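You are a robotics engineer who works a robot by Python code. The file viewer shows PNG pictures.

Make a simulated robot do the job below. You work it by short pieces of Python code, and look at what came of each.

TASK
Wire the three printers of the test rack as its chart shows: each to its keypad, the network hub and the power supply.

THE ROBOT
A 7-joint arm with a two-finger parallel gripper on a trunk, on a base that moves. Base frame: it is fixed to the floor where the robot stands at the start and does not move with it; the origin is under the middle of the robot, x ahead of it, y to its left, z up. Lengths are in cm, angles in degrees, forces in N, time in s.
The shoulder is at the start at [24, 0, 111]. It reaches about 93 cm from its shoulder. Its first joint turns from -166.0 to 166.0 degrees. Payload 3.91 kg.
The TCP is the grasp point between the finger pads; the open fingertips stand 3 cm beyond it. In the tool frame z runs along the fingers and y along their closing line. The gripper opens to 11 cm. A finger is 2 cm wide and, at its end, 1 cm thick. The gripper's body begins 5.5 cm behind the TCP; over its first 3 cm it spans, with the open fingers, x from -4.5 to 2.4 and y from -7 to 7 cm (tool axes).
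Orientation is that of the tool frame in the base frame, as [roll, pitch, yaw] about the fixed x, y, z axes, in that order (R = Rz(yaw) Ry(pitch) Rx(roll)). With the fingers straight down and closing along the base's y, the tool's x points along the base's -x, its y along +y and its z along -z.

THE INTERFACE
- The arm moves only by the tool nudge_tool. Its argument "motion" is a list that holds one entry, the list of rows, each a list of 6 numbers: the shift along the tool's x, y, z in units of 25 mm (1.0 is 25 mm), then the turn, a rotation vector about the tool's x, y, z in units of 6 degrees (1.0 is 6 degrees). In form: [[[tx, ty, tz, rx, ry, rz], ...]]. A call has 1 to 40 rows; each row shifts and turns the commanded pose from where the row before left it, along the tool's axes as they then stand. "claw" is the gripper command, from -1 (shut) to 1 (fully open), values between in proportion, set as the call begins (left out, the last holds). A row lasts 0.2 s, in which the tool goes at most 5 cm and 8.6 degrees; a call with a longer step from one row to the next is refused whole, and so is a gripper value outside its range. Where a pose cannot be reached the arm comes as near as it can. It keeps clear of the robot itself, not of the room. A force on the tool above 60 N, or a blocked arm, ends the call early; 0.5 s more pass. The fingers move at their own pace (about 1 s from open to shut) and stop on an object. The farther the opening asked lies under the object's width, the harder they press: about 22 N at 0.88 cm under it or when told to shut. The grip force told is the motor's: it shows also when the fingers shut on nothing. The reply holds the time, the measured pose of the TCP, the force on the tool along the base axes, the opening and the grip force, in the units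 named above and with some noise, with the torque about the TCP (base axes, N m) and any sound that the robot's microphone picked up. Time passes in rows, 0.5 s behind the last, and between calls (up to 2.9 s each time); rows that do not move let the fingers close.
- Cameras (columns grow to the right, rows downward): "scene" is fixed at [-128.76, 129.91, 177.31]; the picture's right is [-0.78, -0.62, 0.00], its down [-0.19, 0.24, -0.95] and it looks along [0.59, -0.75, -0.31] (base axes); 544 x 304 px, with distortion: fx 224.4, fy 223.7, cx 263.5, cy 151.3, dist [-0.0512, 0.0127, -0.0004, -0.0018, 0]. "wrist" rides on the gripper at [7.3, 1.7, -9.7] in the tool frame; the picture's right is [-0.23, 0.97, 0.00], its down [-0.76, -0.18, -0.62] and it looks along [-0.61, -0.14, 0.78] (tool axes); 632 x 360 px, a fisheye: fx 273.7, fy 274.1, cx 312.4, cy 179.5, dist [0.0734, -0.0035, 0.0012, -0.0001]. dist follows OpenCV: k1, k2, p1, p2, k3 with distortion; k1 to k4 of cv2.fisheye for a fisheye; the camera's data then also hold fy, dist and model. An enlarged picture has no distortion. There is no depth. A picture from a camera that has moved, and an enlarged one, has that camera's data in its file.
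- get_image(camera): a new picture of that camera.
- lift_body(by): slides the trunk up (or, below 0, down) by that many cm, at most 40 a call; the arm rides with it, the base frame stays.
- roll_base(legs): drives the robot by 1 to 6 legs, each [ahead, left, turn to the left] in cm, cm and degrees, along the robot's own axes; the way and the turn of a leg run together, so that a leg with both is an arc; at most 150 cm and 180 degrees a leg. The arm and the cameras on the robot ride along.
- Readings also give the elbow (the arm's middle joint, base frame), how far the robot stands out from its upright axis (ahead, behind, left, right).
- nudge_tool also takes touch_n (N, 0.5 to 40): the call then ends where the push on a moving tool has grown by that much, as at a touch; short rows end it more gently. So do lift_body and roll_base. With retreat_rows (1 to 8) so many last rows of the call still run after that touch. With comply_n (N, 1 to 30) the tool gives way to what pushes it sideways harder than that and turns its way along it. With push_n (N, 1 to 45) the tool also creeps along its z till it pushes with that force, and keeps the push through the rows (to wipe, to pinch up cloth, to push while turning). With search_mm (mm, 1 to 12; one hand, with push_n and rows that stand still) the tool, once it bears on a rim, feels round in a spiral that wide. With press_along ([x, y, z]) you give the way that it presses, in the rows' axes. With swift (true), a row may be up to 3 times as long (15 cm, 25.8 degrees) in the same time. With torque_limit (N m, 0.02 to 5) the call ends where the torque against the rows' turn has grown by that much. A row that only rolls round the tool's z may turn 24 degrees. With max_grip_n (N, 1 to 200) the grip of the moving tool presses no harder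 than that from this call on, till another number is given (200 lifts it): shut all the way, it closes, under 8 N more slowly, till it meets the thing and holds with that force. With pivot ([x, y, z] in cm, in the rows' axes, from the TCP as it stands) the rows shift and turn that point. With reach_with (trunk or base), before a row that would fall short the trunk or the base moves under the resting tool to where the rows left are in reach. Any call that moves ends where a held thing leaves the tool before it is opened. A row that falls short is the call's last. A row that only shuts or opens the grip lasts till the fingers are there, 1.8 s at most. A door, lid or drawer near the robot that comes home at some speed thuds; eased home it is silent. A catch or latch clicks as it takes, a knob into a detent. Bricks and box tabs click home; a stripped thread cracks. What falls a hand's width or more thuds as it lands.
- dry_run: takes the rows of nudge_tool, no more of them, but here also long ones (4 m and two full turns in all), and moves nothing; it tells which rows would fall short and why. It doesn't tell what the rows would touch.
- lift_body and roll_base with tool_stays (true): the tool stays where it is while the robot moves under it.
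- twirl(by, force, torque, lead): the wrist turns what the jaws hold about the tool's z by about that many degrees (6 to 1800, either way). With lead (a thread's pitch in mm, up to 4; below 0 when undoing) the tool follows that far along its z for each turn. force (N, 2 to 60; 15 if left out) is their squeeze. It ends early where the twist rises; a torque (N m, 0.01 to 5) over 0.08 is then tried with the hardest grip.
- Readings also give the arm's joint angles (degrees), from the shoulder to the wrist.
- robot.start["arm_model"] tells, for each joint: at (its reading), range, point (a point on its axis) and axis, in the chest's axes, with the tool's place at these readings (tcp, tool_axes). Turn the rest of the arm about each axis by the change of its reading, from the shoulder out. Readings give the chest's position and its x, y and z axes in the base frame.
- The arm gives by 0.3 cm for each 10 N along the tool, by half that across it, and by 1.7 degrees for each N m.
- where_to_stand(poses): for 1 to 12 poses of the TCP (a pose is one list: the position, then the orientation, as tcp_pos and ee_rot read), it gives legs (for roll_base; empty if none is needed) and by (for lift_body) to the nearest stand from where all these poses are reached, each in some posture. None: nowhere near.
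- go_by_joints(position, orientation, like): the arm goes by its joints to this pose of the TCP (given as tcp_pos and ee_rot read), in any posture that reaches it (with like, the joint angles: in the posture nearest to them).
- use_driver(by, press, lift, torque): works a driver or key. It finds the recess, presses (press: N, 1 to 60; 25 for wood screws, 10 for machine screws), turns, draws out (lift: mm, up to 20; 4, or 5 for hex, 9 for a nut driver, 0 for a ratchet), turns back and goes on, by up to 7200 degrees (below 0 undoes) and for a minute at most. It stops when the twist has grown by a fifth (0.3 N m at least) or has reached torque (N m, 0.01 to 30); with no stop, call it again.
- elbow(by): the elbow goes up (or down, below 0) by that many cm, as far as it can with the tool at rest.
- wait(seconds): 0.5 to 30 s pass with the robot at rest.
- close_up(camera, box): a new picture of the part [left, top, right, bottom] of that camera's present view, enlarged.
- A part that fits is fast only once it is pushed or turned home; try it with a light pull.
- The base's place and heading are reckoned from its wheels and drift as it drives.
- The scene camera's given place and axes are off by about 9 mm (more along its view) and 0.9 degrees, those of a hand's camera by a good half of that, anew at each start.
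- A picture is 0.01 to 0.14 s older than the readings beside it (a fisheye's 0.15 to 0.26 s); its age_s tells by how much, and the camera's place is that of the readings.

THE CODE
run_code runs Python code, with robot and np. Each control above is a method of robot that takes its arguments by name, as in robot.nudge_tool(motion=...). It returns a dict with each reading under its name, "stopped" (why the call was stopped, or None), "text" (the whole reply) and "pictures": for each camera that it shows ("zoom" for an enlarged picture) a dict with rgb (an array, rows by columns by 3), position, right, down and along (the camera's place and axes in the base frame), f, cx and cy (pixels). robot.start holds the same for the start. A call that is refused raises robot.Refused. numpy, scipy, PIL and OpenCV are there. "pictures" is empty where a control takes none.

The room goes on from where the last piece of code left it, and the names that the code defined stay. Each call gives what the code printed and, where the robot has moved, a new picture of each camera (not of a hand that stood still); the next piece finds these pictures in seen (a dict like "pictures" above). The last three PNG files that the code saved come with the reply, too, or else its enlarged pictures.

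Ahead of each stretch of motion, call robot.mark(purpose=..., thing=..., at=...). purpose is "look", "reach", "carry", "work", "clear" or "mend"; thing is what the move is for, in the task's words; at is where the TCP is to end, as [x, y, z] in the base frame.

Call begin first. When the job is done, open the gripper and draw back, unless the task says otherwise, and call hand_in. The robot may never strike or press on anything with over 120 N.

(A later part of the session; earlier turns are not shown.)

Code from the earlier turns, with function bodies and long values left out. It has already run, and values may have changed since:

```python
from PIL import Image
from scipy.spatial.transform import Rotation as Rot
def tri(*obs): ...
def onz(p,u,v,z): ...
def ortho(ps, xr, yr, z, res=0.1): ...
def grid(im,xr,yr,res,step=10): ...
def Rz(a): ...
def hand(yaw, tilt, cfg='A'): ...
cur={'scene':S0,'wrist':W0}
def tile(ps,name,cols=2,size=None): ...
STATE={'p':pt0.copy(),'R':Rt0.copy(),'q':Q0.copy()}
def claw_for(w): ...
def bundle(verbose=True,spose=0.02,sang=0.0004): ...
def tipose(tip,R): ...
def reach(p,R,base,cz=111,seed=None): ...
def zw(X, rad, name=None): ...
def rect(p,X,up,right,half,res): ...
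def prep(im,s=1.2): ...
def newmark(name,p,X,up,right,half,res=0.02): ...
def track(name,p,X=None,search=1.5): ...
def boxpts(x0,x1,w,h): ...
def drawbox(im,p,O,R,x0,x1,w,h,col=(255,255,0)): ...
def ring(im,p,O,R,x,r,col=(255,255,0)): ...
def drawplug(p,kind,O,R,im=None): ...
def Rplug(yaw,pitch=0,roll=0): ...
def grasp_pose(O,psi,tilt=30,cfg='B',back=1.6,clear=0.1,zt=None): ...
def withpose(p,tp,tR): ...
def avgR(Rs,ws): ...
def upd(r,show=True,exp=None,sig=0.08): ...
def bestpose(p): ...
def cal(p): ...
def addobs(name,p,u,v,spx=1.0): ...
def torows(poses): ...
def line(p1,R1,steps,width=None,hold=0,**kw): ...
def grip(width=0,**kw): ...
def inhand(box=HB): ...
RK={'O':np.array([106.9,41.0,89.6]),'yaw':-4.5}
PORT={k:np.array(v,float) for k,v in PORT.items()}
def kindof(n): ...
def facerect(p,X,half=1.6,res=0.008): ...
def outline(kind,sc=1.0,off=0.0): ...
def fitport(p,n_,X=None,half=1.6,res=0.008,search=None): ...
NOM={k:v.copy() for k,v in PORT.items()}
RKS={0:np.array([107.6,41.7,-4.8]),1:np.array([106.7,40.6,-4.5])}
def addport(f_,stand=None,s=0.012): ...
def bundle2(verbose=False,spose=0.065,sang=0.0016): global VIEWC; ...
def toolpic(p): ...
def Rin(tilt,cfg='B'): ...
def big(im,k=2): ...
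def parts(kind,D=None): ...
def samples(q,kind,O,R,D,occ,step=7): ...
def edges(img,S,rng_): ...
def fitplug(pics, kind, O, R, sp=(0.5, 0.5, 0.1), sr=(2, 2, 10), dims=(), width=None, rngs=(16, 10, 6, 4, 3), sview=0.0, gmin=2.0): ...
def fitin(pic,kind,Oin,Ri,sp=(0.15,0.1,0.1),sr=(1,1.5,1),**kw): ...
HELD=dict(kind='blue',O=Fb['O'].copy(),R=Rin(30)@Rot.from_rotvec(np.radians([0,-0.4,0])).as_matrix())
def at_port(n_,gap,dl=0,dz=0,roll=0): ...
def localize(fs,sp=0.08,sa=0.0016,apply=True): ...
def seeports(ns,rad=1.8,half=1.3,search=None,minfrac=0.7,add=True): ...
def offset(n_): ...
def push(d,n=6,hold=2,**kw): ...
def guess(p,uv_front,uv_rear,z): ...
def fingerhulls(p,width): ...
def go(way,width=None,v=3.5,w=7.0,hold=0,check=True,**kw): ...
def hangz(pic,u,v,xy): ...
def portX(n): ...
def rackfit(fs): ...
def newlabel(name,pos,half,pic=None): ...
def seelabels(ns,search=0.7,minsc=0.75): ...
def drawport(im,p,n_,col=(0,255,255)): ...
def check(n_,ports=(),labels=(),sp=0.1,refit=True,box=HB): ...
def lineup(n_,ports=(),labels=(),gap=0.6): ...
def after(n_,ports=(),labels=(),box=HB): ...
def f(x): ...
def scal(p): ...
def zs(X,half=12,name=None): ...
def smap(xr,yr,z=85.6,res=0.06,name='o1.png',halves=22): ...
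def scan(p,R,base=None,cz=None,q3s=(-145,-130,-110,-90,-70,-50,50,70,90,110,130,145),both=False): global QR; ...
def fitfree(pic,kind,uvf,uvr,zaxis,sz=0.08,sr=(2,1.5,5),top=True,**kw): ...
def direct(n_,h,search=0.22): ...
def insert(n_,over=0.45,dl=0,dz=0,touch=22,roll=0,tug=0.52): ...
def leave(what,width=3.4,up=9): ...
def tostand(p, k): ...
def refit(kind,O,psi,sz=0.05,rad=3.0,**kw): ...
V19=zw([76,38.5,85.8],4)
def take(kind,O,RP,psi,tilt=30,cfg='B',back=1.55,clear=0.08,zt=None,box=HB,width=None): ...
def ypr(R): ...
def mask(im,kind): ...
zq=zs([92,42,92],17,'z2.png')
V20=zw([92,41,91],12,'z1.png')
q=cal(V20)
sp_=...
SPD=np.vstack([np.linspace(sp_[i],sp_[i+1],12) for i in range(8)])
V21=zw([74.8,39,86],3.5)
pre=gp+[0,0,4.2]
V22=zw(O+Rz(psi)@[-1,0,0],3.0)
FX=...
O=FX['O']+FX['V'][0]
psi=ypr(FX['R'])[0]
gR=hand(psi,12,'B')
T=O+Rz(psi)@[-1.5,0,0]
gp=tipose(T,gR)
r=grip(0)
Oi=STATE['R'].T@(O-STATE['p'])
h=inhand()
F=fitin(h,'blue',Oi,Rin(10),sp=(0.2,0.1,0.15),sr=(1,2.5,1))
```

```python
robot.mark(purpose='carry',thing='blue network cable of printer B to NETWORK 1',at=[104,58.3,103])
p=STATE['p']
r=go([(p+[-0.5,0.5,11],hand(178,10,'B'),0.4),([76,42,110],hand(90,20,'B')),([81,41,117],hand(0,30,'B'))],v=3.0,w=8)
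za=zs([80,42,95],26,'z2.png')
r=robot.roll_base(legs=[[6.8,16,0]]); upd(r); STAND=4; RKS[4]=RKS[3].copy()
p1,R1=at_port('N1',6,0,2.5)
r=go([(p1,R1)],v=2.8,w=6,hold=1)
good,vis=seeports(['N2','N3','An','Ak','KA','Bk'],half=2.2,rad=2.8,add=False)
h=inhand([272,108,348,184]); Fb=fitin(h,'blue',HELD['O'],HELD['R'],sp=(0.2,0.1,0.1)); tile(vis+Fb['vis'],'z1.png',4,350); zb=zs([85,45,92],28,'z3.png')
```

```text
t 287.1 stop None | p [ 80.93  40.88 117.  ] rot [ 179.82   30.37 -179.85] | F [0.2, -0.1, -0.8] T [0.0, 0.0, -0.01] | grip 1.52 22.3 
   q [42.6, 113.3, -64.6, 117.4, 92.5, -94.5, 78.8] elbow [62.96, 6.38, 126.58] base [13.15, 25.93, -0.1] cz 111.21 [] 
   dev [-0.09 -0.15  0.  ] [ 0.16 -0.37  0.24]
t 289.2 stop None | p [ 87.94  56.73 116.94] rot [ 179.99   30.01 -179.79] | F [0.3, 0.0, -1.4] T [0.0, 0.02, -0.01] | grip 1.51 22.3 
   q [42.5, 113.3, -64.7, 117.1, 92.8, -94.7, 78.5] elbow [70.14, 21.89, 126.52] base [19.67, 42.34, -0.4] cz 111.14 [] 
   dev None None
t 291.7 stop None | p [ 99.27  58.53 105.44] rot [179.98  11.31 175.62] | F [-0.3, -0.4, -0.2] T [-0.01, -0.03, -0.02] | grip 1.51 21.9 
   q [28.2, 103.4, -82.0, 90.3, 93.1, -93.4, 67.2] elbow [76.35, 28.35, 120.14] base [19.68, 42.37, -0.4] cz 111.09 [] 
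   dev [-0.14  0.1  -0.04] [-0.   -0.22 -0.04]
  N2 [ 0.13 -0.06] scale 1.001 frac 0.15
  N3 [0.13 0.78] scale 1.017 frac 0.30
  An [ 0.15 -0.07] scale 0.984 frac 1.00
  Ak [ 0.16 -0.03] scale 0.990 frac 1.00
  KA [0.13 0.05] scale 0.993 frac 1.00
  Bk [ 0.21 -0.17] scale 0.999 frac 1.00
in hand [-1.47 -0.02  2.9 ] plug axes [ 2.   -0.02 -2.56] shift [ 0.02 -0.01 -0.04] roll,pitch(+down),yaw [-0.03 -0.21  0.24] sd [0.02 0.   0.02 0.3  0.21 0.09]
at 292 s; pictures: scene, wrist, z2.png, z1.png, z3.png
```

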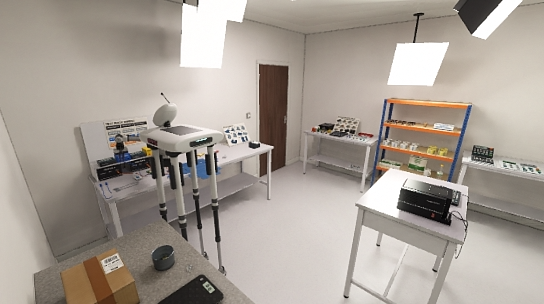

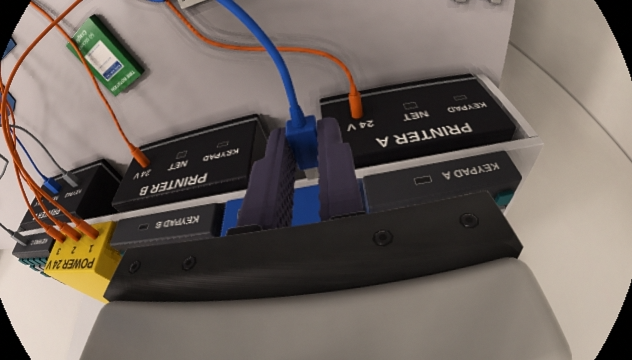

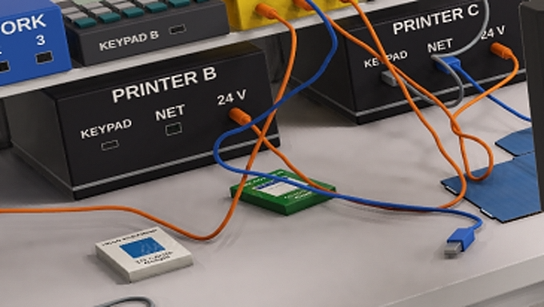

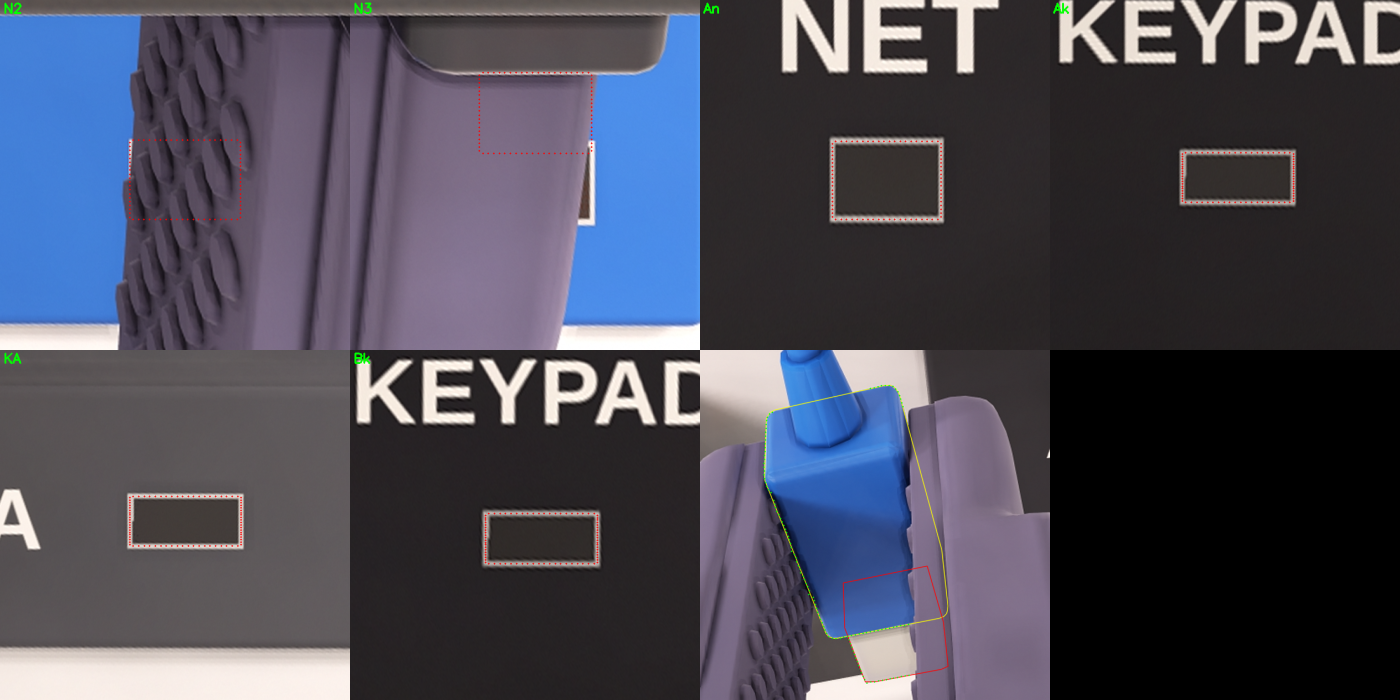

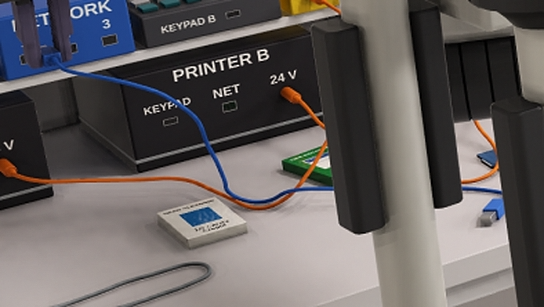

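```python
for k in ('KA','KB','KC'): NOM[k][2]=10.3
PORT['KA']=np.array([0.0,26.0,10.29]); HB2=[272,112,348,188]
g2,vis=seeports(['KB','Bn'],add=False); good=good+g2; rackfit(good); [addport(g) for g in good]
HELD['O']=Fb['O']
p1,R1=at_port('N1',0.6,0.08)
r=line(p1,R1,[2,4,5,5,5,4,3,2,1],hold=2); check('N1',['N3','KA','KB','An','Bk'],box=[275,120,355,200]); d_=direct('N1',HELD['last'])
```

```text
KB [ 0.32 -0.16] scale 1.004 frac 1.00
  Bn [ 0.26 -0.21] scale 0.991 frac 1.00
rack moved [-0.14 -0.13 -0.25] sd [0.02 0.02 0.06] res [0.6 0.4 0.8 0.4 0.6 0.5]
localize: dp [-0.   -0.    0.05] dr [0.01 0.   0.  ] res [0.6 0.4 0.8 0.4 0.6 0.5]
t 293.9 stop None | p [104.71  57.92 102.97] rot [-179.94   11.21  175.54] | F [0.6, -0.9, 0.0] T [-0.02, -0.01, 0.01] | grip 1.51 22.0 
   q [23.9, 101.0, -85.2, 78.8, 90.3, -91.1, 59.5] elbow [77.67, 30.62, 118.29] base [19.68, 42.37, -0.4] cz 111.13 ['mean force: [-0.03, -0.03, -0.57]'] 
   dev [ 0.04 -0.17 -0.1 ] [-0.06 -0.12  0.12]
  N3 [0.01 0.04] scale 0.981 frac 1.00
  KA [0.11 0.06] scale 0.986 frac 1.00
  KB [0.06 0.01] scale 0.994 frac 1.00
  An [0.15 0.11] scale 0.976 frac 1.00
  Bk [0.02 0.08] scale 0.987 frac 1.00
localize: dp [-0.06  0.07  0.02] dr [0.06 0.01 0.11] res [0.8 0.3 1.  0.8 0.3]
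in hand [-1.46 -0.02  2.86] plug axes [ 1.98 -0.02 -2.53] shift [-0.02  0.    0.03] roll,pitch(+down),yaw [-0.2  -0.03  0.14] sd [0.03 0.01 0.03 0.37 0.25 0.11]
nose - port (in,left,up) [-0.66  0.08 -0.  ] angles [ 0.01 -0.14  0.24]
direct: port is left 0.010 up 0.000 of the model; points 25, seen 1.00
at 294 s; pictures: scene, wrist, z1.png
```

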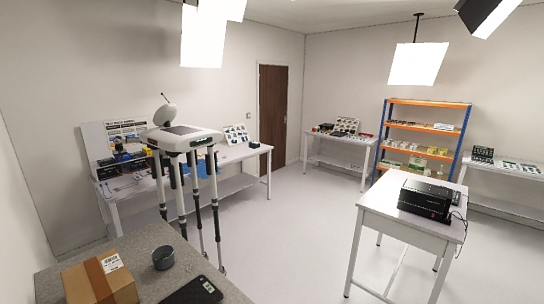

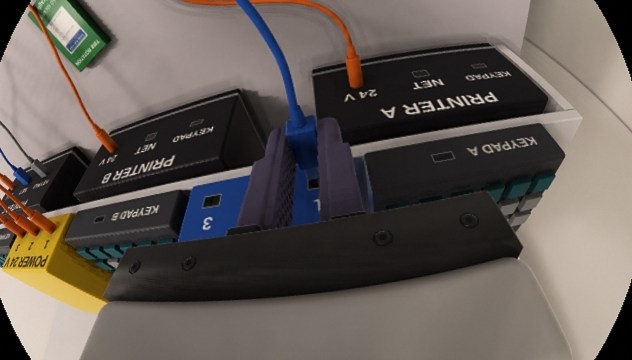

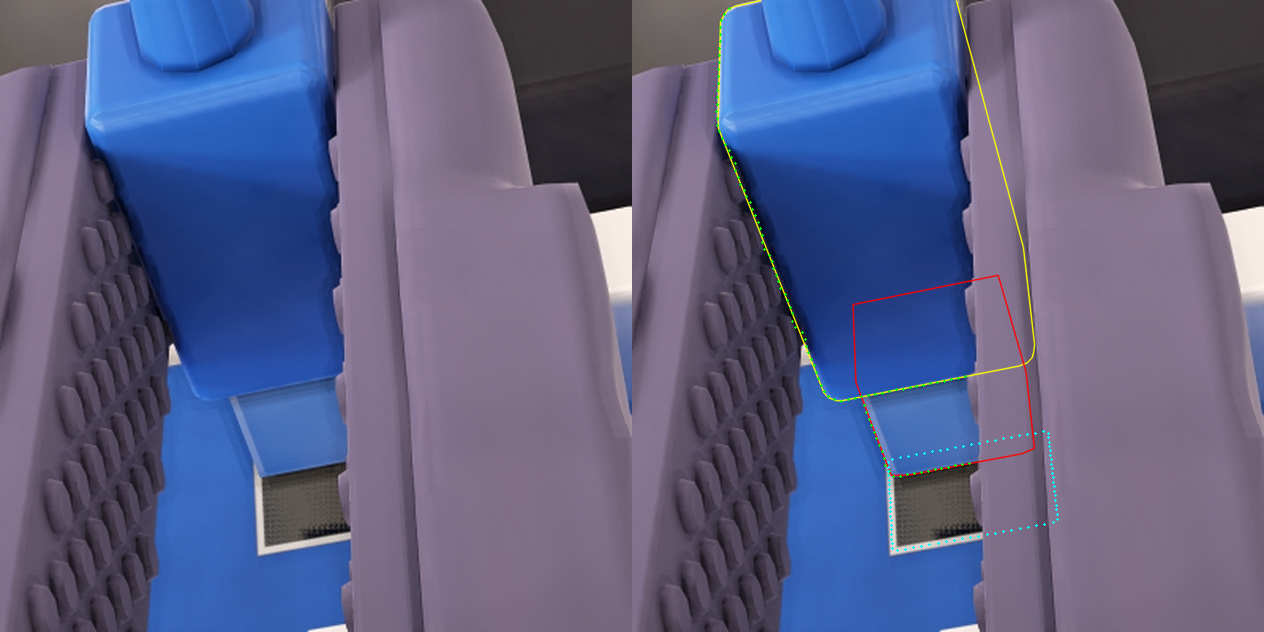

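```python
r=insert('N1',dl=d_[0],dz=d_[1],over=0.52,touch=24,tug=0.58); after('N1',['N3','KA','KB'],box=[275,120,355,200])
za=zs([70,32,86],10,'z2.png')
```

```text
nose - port (in,left,up) [-0.66  0.08 -0.  ] angles [ 0.01 -0.14  0.24]
t 297.3 stop None | p [106.68  57.8  102.93] rot [-179.79    9.96  175.1 ] | F [-11.7, -1.3, -2.0] T [-0.03, 0.34, -0.09] | grip 1.51 21.8 
   q [21.0, 100.4, -85.4, 71.7, 90.1, -92.1, 55.6] elbow [78.33, 32.31, 117.91] base [19.68, 42.37, -0.4] cz 111.14 ['mean force: [-11.98, -1.13, -2.56]', 'heard: snap'] 
   dev None None
nose - port (in,left,up) [ 1.32  0.01 -0.12] angles [-0.2   1.09 -0.34]
t 298.2 stop None | p [106.68  57.7  102.88] rot [-179.95   10.84  175.14] | F [4.4, 0.9, -1.5] T [0.04, -0.03, 0.03] | grip 1.51 22.1 
   q [21.7, 100.4, -85.2, 73.1, 89.6, -91.5, 56.4] elbow [78.24, 32.16, 117.96] base [19.69, 42.37, -0.4] cz 111.02 ['mean force: [2.26, 1.03, -2.5]'] 
   dev None None
  N3 [ 0.04 -0.04] scale 0.984 frac 1.00
  KA [ 0.1  -0.06] scale 0.990 frac 1.00
  KB [ 0.1  -0.06] scale 0.993 frac 1.00
localize: dp [-0.03  0.06  0.09] dr [ 0.1  -0.01  0.11] res [0.5 0.2 0.4]
in hand [-1.48 -0.02  2.87] plug axes [ 2.   -0.02 -2.53] shift [ 0.02 -0.   -0.  ] roll,pitch(+down),yaw [-0.13 -2.98  0.28] sd [0.06 0.02 0.06 0.42 0.35 0.18]
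body front - port [ 0.1  -0.   -0.04]
at 298 s; pictures: scene, wrist, z1.png, z2.png
```

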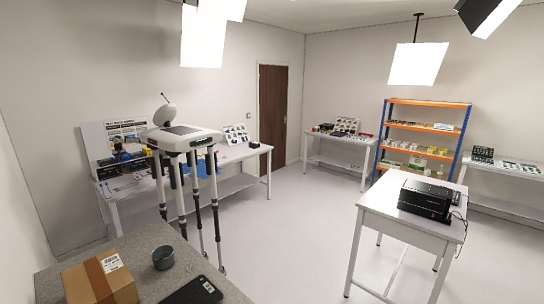

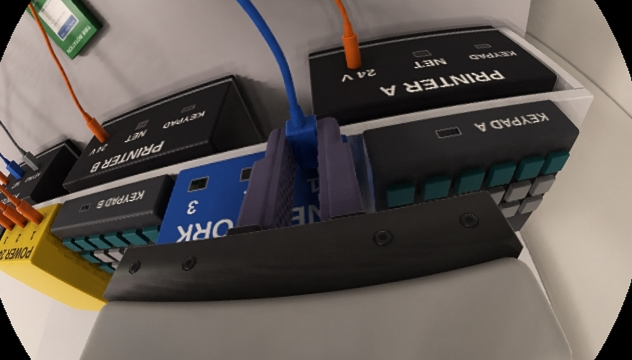

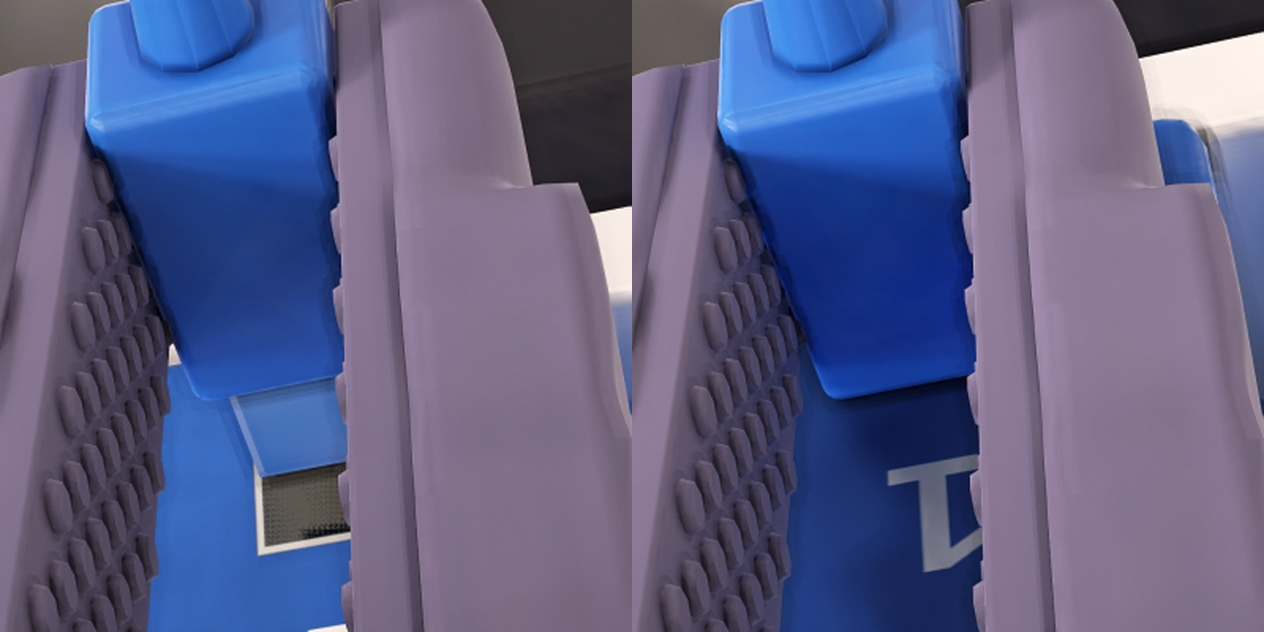

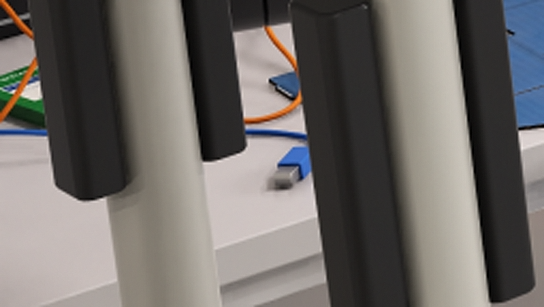

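```python
print(onz(za,281,182,85.6),onz(za,290,165,86.25),onz(za,303,149,86.25),onz(za,260,132,85.2),onz(za,300,135,85.3))
xr=(60,82);yr=(20,45)
Image.fromarray(grid(ortho([za],xr,yr,85.8,0.04),xr,yr,0.04,2)).save('o1.png')
```

```text
[66.19 33.55 85.6 ] [66.84 32.46 86.25] [68.56 30.55 86.25] [75.75 29.75 85.2 ] [72.93 28.41 85.3 ]
at 298 s; pictures: o1.png
```

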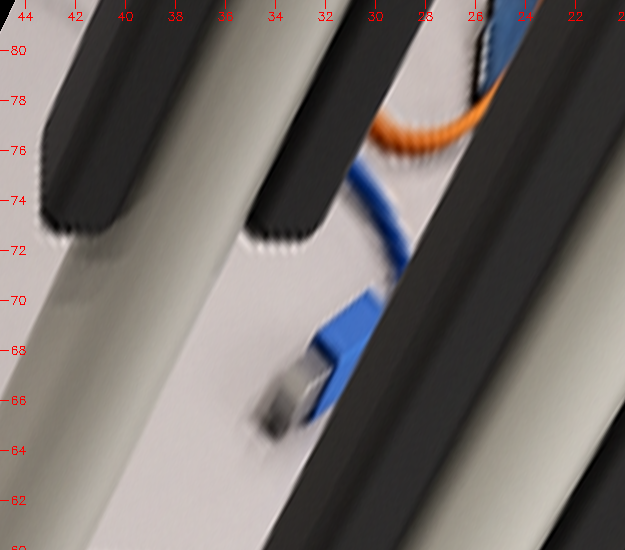

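```python
w0=leave('blue plug in NETWORK 1',3.3,7)
O=np.array([66.9,32.4,85.6]); psi=132
gp,gR=grasp_pose(O,psi); pre=gp-4.5*gR[:,2]
robot.mark(purpose='reach',thing='free end of the blue network cable of printer B',at=[float(x) for x in gp])
r=go([w0,([88,50,114],hand(35,24,'B')),([74,32,104],hand(110,28,'B')),(pre,gR)],v=3.8,w=8,hold=1,width=3.6)
V23=zw(O+Rz(psi)@[-1,0,0],4,'z1.png')
```

```text
t 299.5 stop None | p [106.66  57.75 102.94] rot [-179.93   10.83  175.13] | F [-1.4, -0.3, -0.9] T [0.01, 0.02, 0.02] | grip 3.28 0.0 
   q [21.6, 100.3, -85.2, 72.9, 89.5, -91.6, 56.4] elbow [77.98, 31.94, 117.8] base [19.68, 42.37, -0.4] cz 111.03 ['mean force: [0.33, 0.32, 0.13]'] 
   dev [ 0.01 -0.06 -0.07] [-0.11  0.02 -0.13]
t 304.7 stop None | p [70.37 28.33 92.22] rot [-180.     30.02  -47.88] | F [1.0, -0.3, 0.1] T [-0.01, 0.02, 0.0] | grip 3.6 0.2 
   q [95.2, 86.8, -90.0, 125.4, 116.9, -97.7, -99.6] elbow [44.16, 5.76, 108.97] base [19.68, 42.37, -0.4] cz 110.95 [] 
   dev [-0.14 -0.13  0.2 ] [0.02 0.01 0.12]
at 305 s; pictures: scene, wrist, z1.png
```

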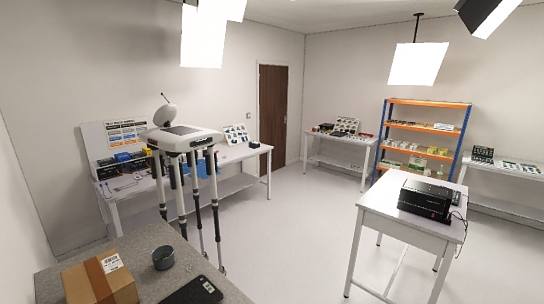

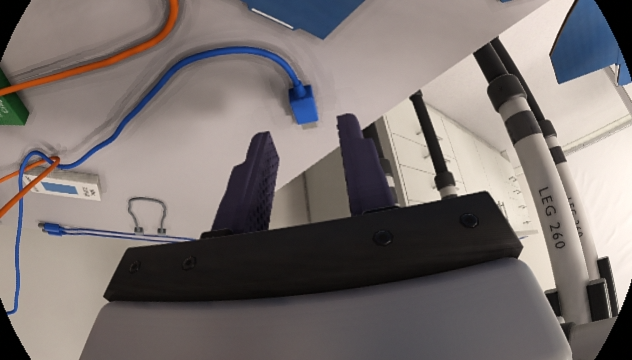

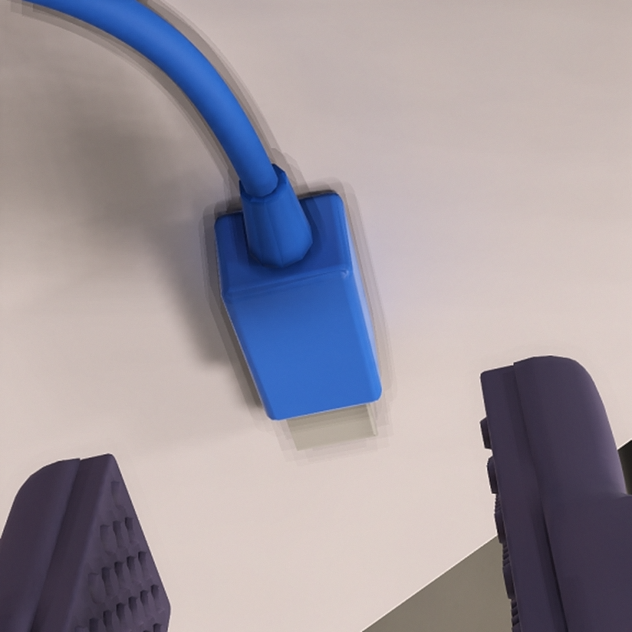

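```python
O,psi,F=fitfree(V23,'blue',(326,410),(289,287),85.6,sz=0.06); v0=F['vis'][0]
assert abs(F['x'][3])<3 and F['sd'][0]<0.15
F=take('blue',O,Rplug(psi),psi,back=1.55,clear=0.06)
assert F is not None and 1.4<STATE['r']['grip_width']<1.65
robot.mark(purpose='carry',thing='blue network cable to the NET port of printer B',at=[float(x) for x in at_port('Bn',0)[0]])
p=STATE['p']; p1,R1=at_port('Bn',4.0,0,8)
r=go([(p+[1,1,9],hand(psi-8,28,'B'),0.4),([76,38,116],hand(55,36,'B')),([88,42,117],hand(-2,36,'B')),(p1,R1)],v=3.0,w=7.5,hold=1)
h=inhand(); Fb=fitin(h,'blue',HELD['O'],Rin(30),sp=(0.2,0.1,0.1)); tile([v0,F['vis'][0],Fb['vis'][0]],'z1.png',3); za=zs([90,48,92],26,'z2.png')
```

```text
len 2.62 O [67.14 32.38 85.52] psi 129.4 roll,pitch(+down) [-0.49  0.23] sd [0.05 0.01 0.03 0.41 0.36 0.18]
t 307.6 stop None | p [69.16 29.99 88.08] rot [179.89  30.13 -50.59] | F [-0.2, -1.1, -0.4] T [-0.01, -0.01, -0.02] | grip 3.6 0.1 
   q [96.6, 83.6, -95.7, 128.4, 111.4, -93.4, -96.7] elbow [43.27, 5.78, 106.34] base [19.68, 42.37, -0.4] cz 110.96 [] 
   dev [ 0.15 -0.05 -0.07] [0.04 0.16 0.05]
t 308.4 stop None | p [69.19 29.98 88.07] rot [179.89  30.13 -50.59] | F [-0.3, 1.2, -0.6] T [0.02, 0.02, 0.03] | grip 1.51 21.4 
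   q [96.6, 83.6, -95.7, 128.4, 111.4, -93.4, -96.7] elbow [43.27, 5.78, 106.34] base [19.68, 42.37, -0.4] cz 110.96 ['mean force: [0.22, -0.12, -0.2]'] 
   dev [ 0.06 -0.02 -0.03] [-0. -0. -0.]
in hand [-1.5  -0.03  3.82] plug axes [ 3.21 -0.03 -2.55] shift [ 0.07 -0.03  0.  ] roll,pitch(+down),yaw [-0.28  0.7  -0.11] sd [0.04 0.01 0.02 0.32 0.32 0.14]
t 315.1 stop None | p [ 98.57  40.64 100.51] rot [179.84  30.2  175.07] | F [-0.6, 0.0, -0.2] T [0.03, 0.01, -0.02] | grip 1.51 22.3 
   q [58.7, 100.4, -86.0, 114.9, 74.1, -75.1, 64.8] elbow [65.1, 13.56, 118.12] base [19.68, 42.37, -0.4] cz 111.37 [] 
   dev [-0.14  0.09 -0.  ] [ 0.12 -0.22 -0.26]
in hand [-1.49 -0.01  3.79] plug axes [ 3.18 -0.01 -2.54] shift [-0.03  0.02  0.01] roll,pitch(+down),yaw [-0.51  0.57  0.23] sd [0.03 0.01 0.01 0.28 0.17 0.11]
at 315 s; pictures: scene, wrist, z1.png, z2.png
```

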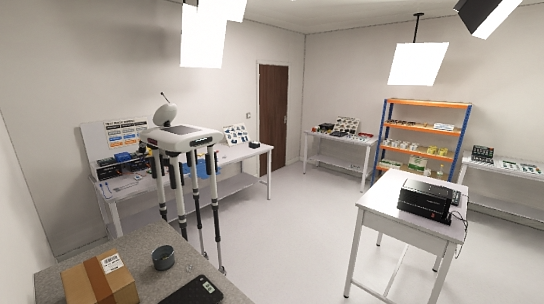

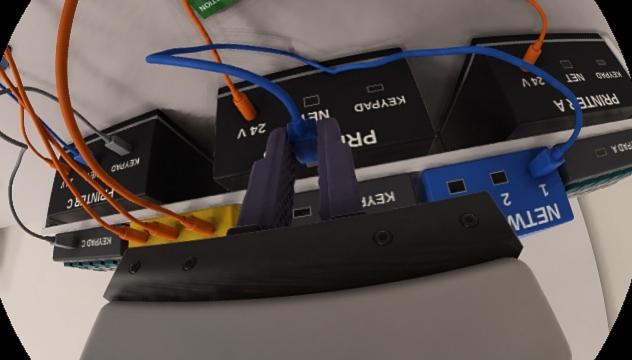

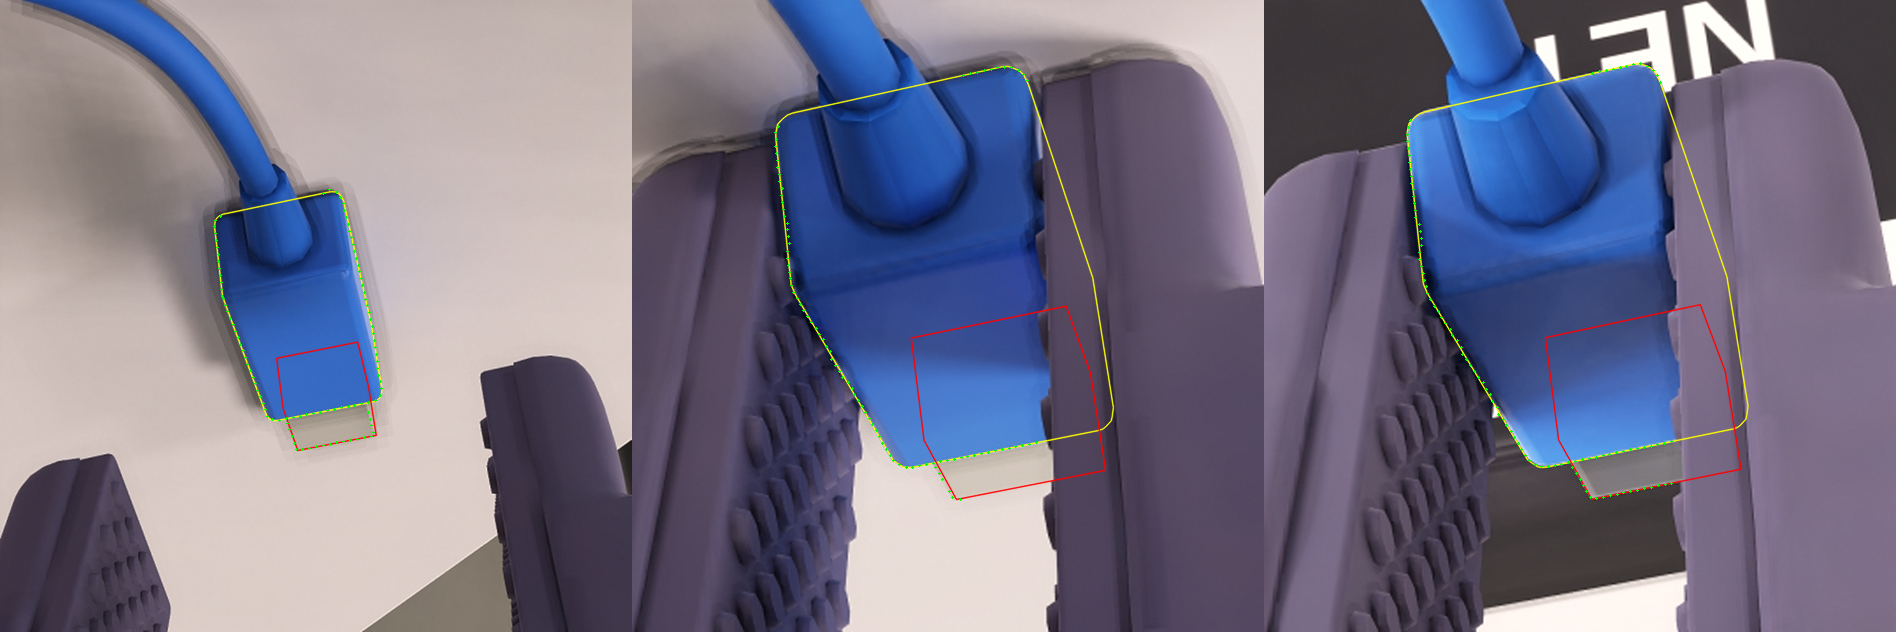

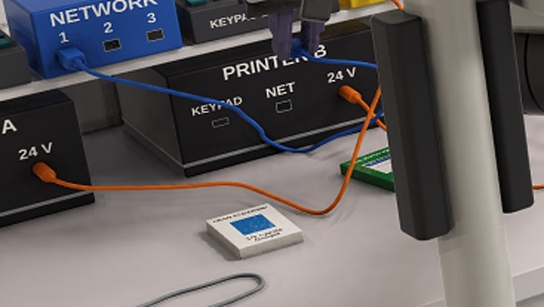

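```python
def curve3d(wp,wpts,spic,spts):
    sp_=np.array(spts,float); SPD=np.vstack([np.linspace(sp_[i],sp_[i+1],14) for i in range(len(sp_)-1)])
    for uv in wpts:
        best=min((tri((cal(wp),*uv),(spic,*s_)) for s_ in SPD),key=lambda t:t[1][0]); print(uv,best[0],'rack',Rz(RK['yaw']).T@(best[0]-RK['O']),best[1][0])
curve3d(cur['wrist'],[(579,110),(565,78),(520,58),(480,50),(430,54),(400,60),(365,65),(335,70),(300,59),(270,50),(230,46)],za,[(85,68),(120,81),(150,88),(195,97),(230,108),(255,126),(270,143),(300,150),(325,140),(350,132),(380,120)])
V24=zw([97,42,90],9,'z1.png')
```

```text
(579, 110) [100.54  56.69  99.56] rack [-7.92 16.24  9.6 ] 0.01
(565, 78) [98.34 54.81 98.66] rack [-9.97 14.19  8.71] 0.0
(520, 58) [97.74 52.33 97.4 ] rack [-10.37  11.67   7.44] 0.03
(480, 50) [98.01 50.64 96.3 ] rack [-9.96 10.    6.35] 0.02
(430, 54) [99.44 48.56 94.67] rack [-8.37  8.05  4.72] 0.05
(400, 60) [100.76  47.07  93.4 ] rack [-6.94  6.67  3.44] 0.01
(365, 65) [103.06  45.02  90.99] rack [-4.48  4.81  1.03] 0.02
(335, 70) [106.31  42.53  87.61] rack [-1.04  2.59 -2.35] 0.01
(300, 59) [105.97  39.49  85.2 ] rack [-1.14 -0.47 -4.75] 0.04
(270, 50) [102.3   37.8   86.95] rack [-4.66 -2.45 -3.01] 0.03
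(230, 46) [99.48 35.57 88.26] rack [-7.29 -4.89 -1.7 ] 0.02
at 315 s; pictures: z1.png
```

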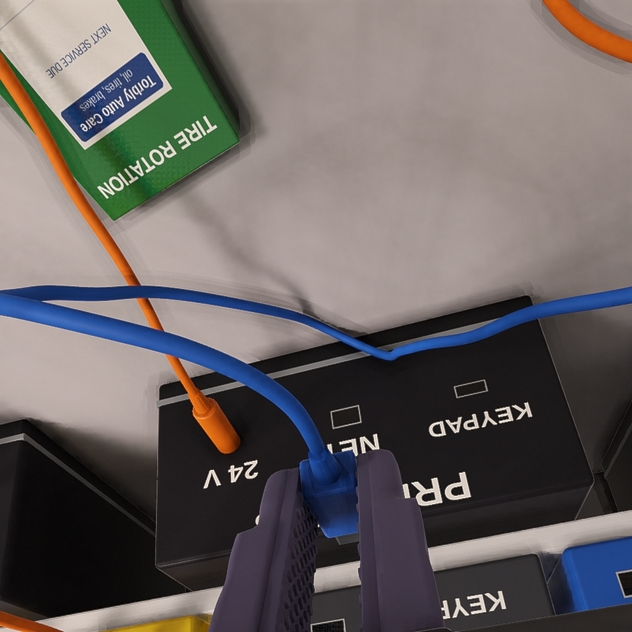

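```python
HELD['O']=Fb['O']; HELD['R']=Rin(30)@Rot.from_rotvec(np.radians([0,Fb['x'][4]*0.6,0])).as_matrix()
good,vis=seeports(['Bn','Bk','N3','N2']); fs,_=seelabels(['tB24']); localize(good+fs,sp=0.12)
p1,R1=at_port('Bn',0.6,0.05); p0,_=at_port('Bn',2.2,0.05,0.9)
r=go([(p0,R1,0.45),(p1,R1)],v=1.8,hold=2); check('Bn',['Bk','N3','N2'],['tB24','tBk']); d_=direct('Bn',HELD['last']); za=zs([95,46,92],18,'z2.png')
```

```text
Bn [ 0.14 -0.17] scale 0.978 frac 1.00
  Bk [ 0.17 -0.11] scale 0.987 frac 1.00
  N3 [ 0.21 -0.17] scale 0.973 frac 1.00
  N2 [ 0.27 -0.16] scale 0.969 frac 1.00
   tB24 [ 0.1  -0.21] score 1.00
localize: dp [-0.1   0.16  0.23] dr [-0.16 -0.02  0.13] res [0.4 0.5 0.7 0.9 0.8]
t 317.5 stop None | p [102.24  40.21  92.36] rot [179.93  30.22 175.11] | F [-0.3, -0.2, 0.4] T [-0.03, -0.02, 0.0] | grip 1.51 22.1 
   q [54.9, 94.4, -94.7, 108.4, 65.6, -69.2, 64.3] elbow [67.56, 14.54, 113.52] base [19.68, 42.37, -0.4] cz 111.01 ['mean force: [0.2, -0.01, -0.24]'] 
   dev [ 0.2  -0.16 -0.16] [ 0.07  0.12 -0.27]
  Bk [0.04 0.09] scale 0.987 frac 1.00
  N3 [0.47 0.39] scale 1.001 frac 0.00
  N2 [0.06 0.04] scale 0.976 frac 1.00
   tB24 [-0.03  0.07] score 0.76
   tBk [0.01 0.08] score 1.00
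localize: dp [-0.07  0.01 -0.05] dr [-0.01  0.01  0.  ] res [0.9 0.1 0.2 0.7]
in hand [-1.48 -0.01  3.79] plug axes [ 3.19 -0.01 -2.52] shift [-0.  0.  0.] roll,pitch(+down),yaw [-0.4   0.16  0.23] sd [0.03 0.01 0.01 0.28 0.17 0.1 ]
nose - port (in,left,up) [-0.52 -0.07 -0.18] angles [ 0.05  0.29 -0.27]
direct: port is left -0.020 up 0.005 of the model; points 19, seen 1.00
at 318 s; pictures: scene, wrist, z1.png, z2.png
```

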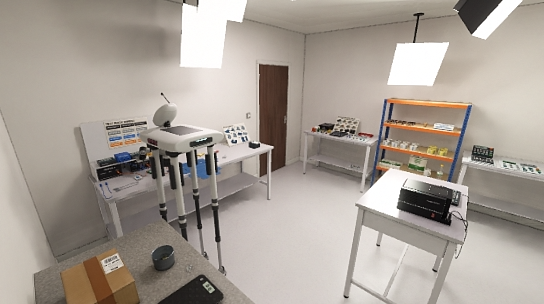

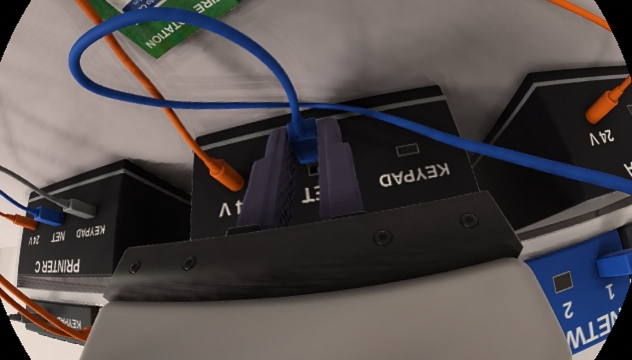

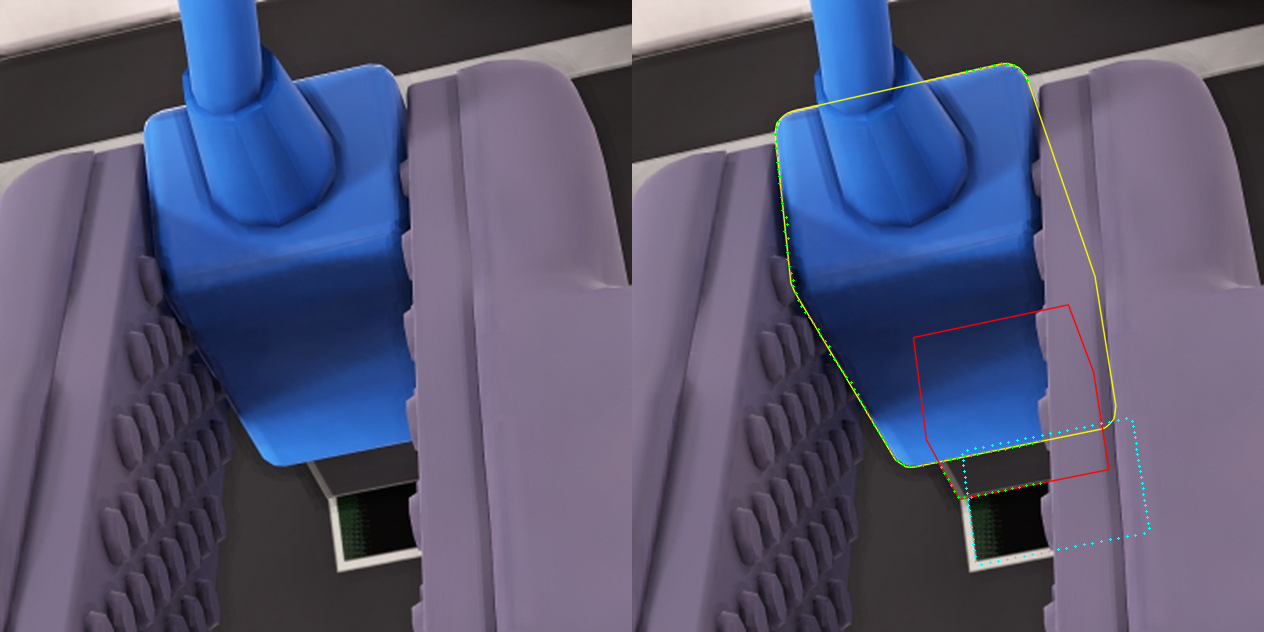

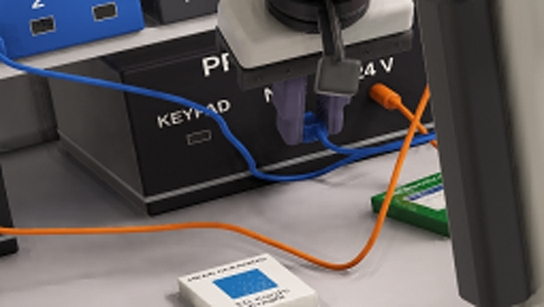

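```python
r=insert('Bn',dl=d_[0],dz=d_[1],over=0.52,touch=24,tug=0.58); after('Bn',['Bk','N2'],['tBk'])
print(STATE['p'],STATE['q'])
```

```text
nose - port (in,left,up) [-0.52 -0.07 -0.18] angles [ 0.05  0.29 -0.27]
t 320.9 stop None | p [104.1   40.14  92.54] rot [-179.87   29.92  175.51] | F [-12.6, -1.1, -0.4] T [-0.01, 0.29, -0.1] | grip 1.51 22.1 
   q [52.7, 93.9, -94.3, 104.0, 66.8, -69.1, 61.3] elbow [68.91, 15.14, 113.27] base [19.67, 42.37, -0.4] cz 111.0 ['mean force: [-13.08, -1.21, -0.04]', 'heard: snap'] 
   dev None None
nose - port (in,left,up) [1.39 0.02 0.03] angles [-0.11  0.58  0.04]
t 321.8 stop None | p [104.08  40.15  92.48] rot [-179.95   30.47  175.58] | F [-0.8, 0.4, -0.9] T [0.03, 0.05, -0.05] | grip 1.51 21.2 
   q [53.1, 93.8, -94.3, 104.7, 65.9, -68.8, 61.7] elbow [68.21, 15.06, 112.97] base [19.69, 42.37, -0.4] cz 111.05 ['mean force: [-1.36, -0.23, -1.01]'] 
   dev None None
  Bk [-0.03  0.02] scale 0.990 frac 1.00
  N2 [-0.04  0.  ] scale 0.983 frac 1.00
   tBk [-0.06  0.01] score 1.00
localize: dp [-0.02 -0.05 -0.01] dr [0.01 0.01 0.  ] res [0.6 0.  0.7]
in hand [-1.45 -0.01  3.78] plug axes [ 3.16 -0.01 -2.52] shift [-0.04  0.01 -0.01] roll,pitch(+down),yaw [-0.15  0.81  0.22] sd [0.04 0.01 0.02 0.32 0.33 0.14]
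body front - port [ 0.07 -0.01 -0.01]
[104.05  40.1   92.47] [ 53.1  93.8 -94.3 104.7  65.9 -68.8  61.7]
at 322 s; pictures: scene, wrist, z1.png
```

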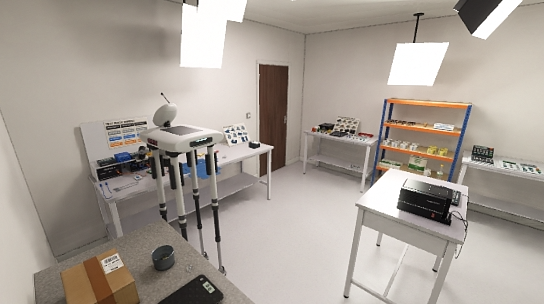

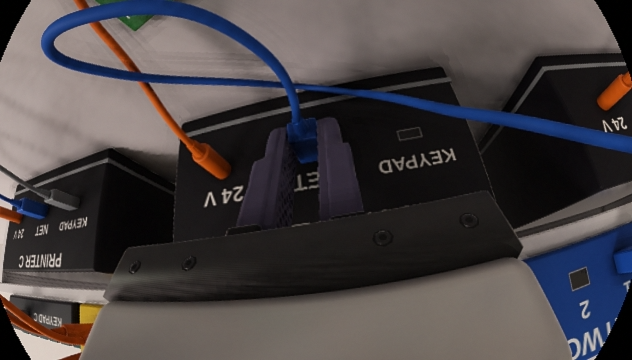

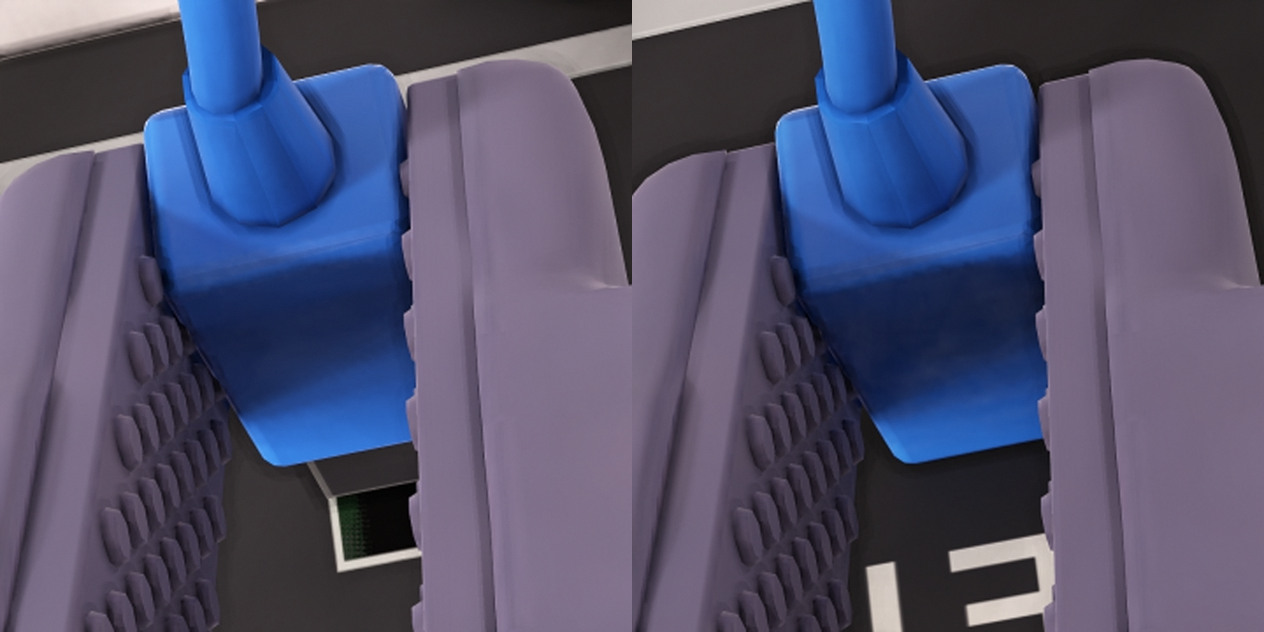

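```python
import inspect
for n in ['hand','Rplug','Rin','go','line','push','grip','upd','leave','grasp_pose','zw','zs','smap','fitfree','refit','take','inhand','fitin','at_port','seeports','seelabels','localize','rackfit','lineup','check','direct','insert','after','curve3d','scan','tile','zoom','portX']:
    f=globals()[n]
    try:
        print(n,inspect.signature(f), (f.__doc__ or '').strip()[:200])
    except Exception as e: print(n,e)
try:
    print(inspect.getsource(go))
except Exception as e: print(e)
for n in ['Ak','An','A24','Bk','Bn','B24','Ck','Cn','C24','KA','KB','KC','N1','N2','N3','P1','P2','P3']:
    print(n,np.round(portX(n),2))
print(RK)
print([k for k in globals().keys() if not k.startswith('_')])
```

```text
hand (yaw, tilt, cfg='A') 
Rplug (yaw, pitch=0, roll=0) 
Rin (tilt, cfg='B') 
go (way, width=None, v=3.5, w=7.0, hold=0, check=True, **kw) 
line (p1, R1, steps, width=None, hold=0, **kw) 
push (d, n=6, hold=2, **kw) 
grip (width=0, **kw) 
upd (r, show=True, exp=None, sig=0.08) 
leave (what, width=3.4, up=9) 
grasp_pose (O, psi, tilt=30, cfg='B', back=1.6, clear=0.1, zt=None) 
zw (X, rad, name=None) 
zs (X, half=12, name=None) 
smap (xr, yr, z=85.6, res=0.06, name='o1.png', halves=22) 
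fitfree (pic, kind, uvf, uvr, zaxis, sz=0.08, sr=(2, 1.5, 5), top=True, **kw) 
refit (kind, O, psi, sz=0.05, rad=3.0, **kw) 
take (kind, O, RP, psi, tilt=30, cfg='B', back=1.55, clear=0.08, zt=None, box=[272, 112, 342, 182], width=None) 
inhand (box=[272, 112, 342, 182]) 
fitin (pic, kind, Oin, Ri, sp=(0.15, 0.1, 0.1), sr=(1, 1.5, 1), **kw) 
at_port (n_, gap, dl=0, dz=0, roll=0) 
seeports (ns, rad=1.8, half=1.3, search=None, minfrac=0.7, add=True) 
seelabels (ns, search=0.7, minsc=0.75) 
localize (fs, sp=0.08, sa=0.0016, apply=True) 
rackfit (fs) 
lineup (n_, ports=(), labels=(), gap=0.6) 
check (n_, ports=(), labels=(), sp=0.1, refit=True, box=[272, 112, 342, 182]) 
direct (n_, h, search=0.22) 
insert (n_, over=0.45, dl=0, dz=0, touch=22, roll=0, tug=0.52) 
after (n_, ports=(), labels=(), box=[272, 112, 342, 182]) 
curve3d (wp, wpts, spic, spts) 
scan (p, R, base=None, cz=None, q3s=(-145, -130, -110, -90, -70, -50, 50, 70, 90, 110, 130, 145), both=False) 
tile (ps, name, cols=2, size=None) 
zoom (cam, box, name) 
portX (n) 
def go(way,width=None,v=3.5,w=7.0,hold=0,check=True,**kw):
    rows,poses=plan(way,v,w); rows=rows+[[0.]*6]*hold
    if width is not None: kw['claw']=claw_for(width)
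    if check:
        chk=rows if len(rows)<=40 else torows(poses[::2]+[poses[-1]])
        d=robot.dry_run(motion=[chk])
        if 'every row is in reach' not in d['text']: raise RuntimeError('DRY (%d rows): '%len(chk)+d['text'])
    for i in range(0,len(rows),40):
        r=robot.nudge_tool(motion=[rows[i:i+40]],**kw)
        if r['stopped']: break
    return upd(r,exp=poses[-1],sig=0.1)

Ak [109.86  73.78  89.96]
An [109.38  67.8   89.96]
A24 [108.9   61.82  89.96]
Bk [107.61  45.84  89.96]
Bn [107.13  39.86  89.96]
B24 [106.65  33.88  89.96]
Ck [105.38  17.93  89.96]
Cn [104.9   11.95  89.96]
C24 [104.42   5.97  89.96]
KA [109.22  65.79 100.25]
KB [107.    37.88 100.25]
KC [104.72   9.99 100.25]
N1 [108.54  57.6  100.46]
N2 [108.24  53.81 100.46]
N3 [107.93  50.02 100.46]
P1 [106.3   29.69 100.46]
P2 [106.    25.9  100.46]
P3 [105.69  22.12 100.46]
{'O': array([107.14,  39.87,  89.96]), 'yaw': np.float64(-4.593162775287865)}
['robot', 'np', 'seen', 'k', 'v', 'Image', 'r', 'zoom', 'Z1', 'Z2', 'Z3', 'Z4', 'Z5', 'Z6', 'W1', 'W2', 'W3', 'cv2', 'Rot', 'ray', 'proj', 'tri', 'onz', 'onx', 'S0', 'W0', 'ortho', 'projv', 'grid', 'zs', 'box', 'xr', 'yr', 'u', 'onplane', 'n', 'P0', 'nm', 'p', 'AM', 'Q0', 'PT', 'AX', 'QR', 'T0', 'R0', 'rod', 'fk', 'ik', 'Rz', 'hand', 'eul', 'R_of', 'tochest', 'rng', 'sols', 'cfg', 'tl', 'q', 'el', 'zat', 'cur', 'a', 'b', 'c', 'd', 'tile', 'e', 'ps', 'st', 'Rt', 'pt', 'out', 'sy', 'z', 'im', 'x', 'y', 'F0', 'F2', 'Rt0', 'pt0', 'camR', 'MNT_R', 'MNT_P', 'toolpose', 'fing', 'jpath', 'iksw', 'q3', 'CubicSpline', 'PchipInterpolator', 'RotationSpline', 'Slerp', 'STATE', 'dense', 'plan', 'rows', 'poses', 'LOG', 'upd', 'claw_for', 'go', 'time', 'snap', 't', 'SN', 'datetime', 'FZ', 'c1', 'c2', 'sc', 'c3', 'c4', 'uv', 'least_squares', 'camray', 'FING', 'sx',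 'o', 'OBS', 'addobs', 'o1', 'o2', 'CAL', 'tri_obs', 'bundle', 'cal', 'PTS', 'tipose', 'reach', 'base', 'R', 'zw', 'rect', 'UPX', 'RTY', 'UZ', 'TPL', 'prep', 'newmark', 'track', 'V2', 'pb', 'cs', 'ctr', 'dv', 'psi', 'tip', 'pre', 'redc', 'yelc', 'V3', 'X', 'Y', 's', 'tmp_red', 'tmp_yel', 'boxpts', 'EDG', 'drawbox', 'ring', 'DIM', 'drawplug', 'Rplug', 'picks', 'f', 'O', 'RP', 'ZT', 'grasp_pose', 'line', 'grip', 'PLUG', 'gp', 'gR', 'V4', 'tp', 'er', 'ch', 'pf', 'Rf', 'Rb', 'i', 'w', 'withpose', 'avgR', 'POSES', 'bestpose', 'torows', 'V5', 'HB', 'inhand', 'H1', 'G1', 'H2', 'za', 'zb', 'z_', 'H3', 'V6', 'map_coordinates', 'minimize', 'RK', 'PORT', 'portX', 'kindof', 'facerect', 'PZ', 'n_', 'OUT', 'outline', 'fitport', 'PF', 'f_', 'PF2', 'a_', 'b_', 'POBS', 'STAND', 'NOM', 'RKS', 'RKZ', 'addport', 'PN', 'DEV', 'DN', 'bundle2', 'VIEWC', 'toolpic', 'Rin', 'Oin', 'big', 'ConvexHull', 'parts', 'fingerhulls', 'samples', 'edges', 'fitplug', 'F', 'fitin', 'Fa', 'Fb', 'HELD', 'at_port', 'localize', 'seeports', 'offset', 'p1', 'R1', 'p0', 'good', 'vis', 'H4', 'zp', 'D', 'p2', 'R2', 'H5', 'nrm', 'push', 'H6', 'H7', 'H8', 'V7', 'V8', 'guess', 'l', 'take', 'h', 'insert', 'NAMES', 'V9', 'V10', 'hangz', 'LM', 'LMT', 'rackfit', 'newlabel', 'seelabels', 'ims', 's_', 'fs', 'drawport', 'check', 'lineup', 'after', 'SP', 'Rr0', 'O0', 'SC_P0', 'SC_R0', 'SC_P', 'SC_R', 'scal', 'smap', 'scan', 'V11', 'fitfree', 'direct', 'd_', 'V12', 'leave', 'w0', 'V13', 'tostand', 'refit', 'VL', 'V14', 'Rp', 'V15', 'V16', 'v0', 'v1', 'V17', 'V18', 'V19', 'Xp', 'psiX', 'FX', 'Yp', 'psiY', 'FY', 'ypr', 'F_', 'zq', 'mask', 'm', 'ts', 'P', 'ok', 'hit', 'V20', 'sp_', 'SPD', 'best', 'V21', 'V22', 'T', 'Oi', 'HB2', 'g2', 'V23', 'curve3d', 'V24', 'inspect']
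at 322 s; pictures: none, as the robot has not moved
```

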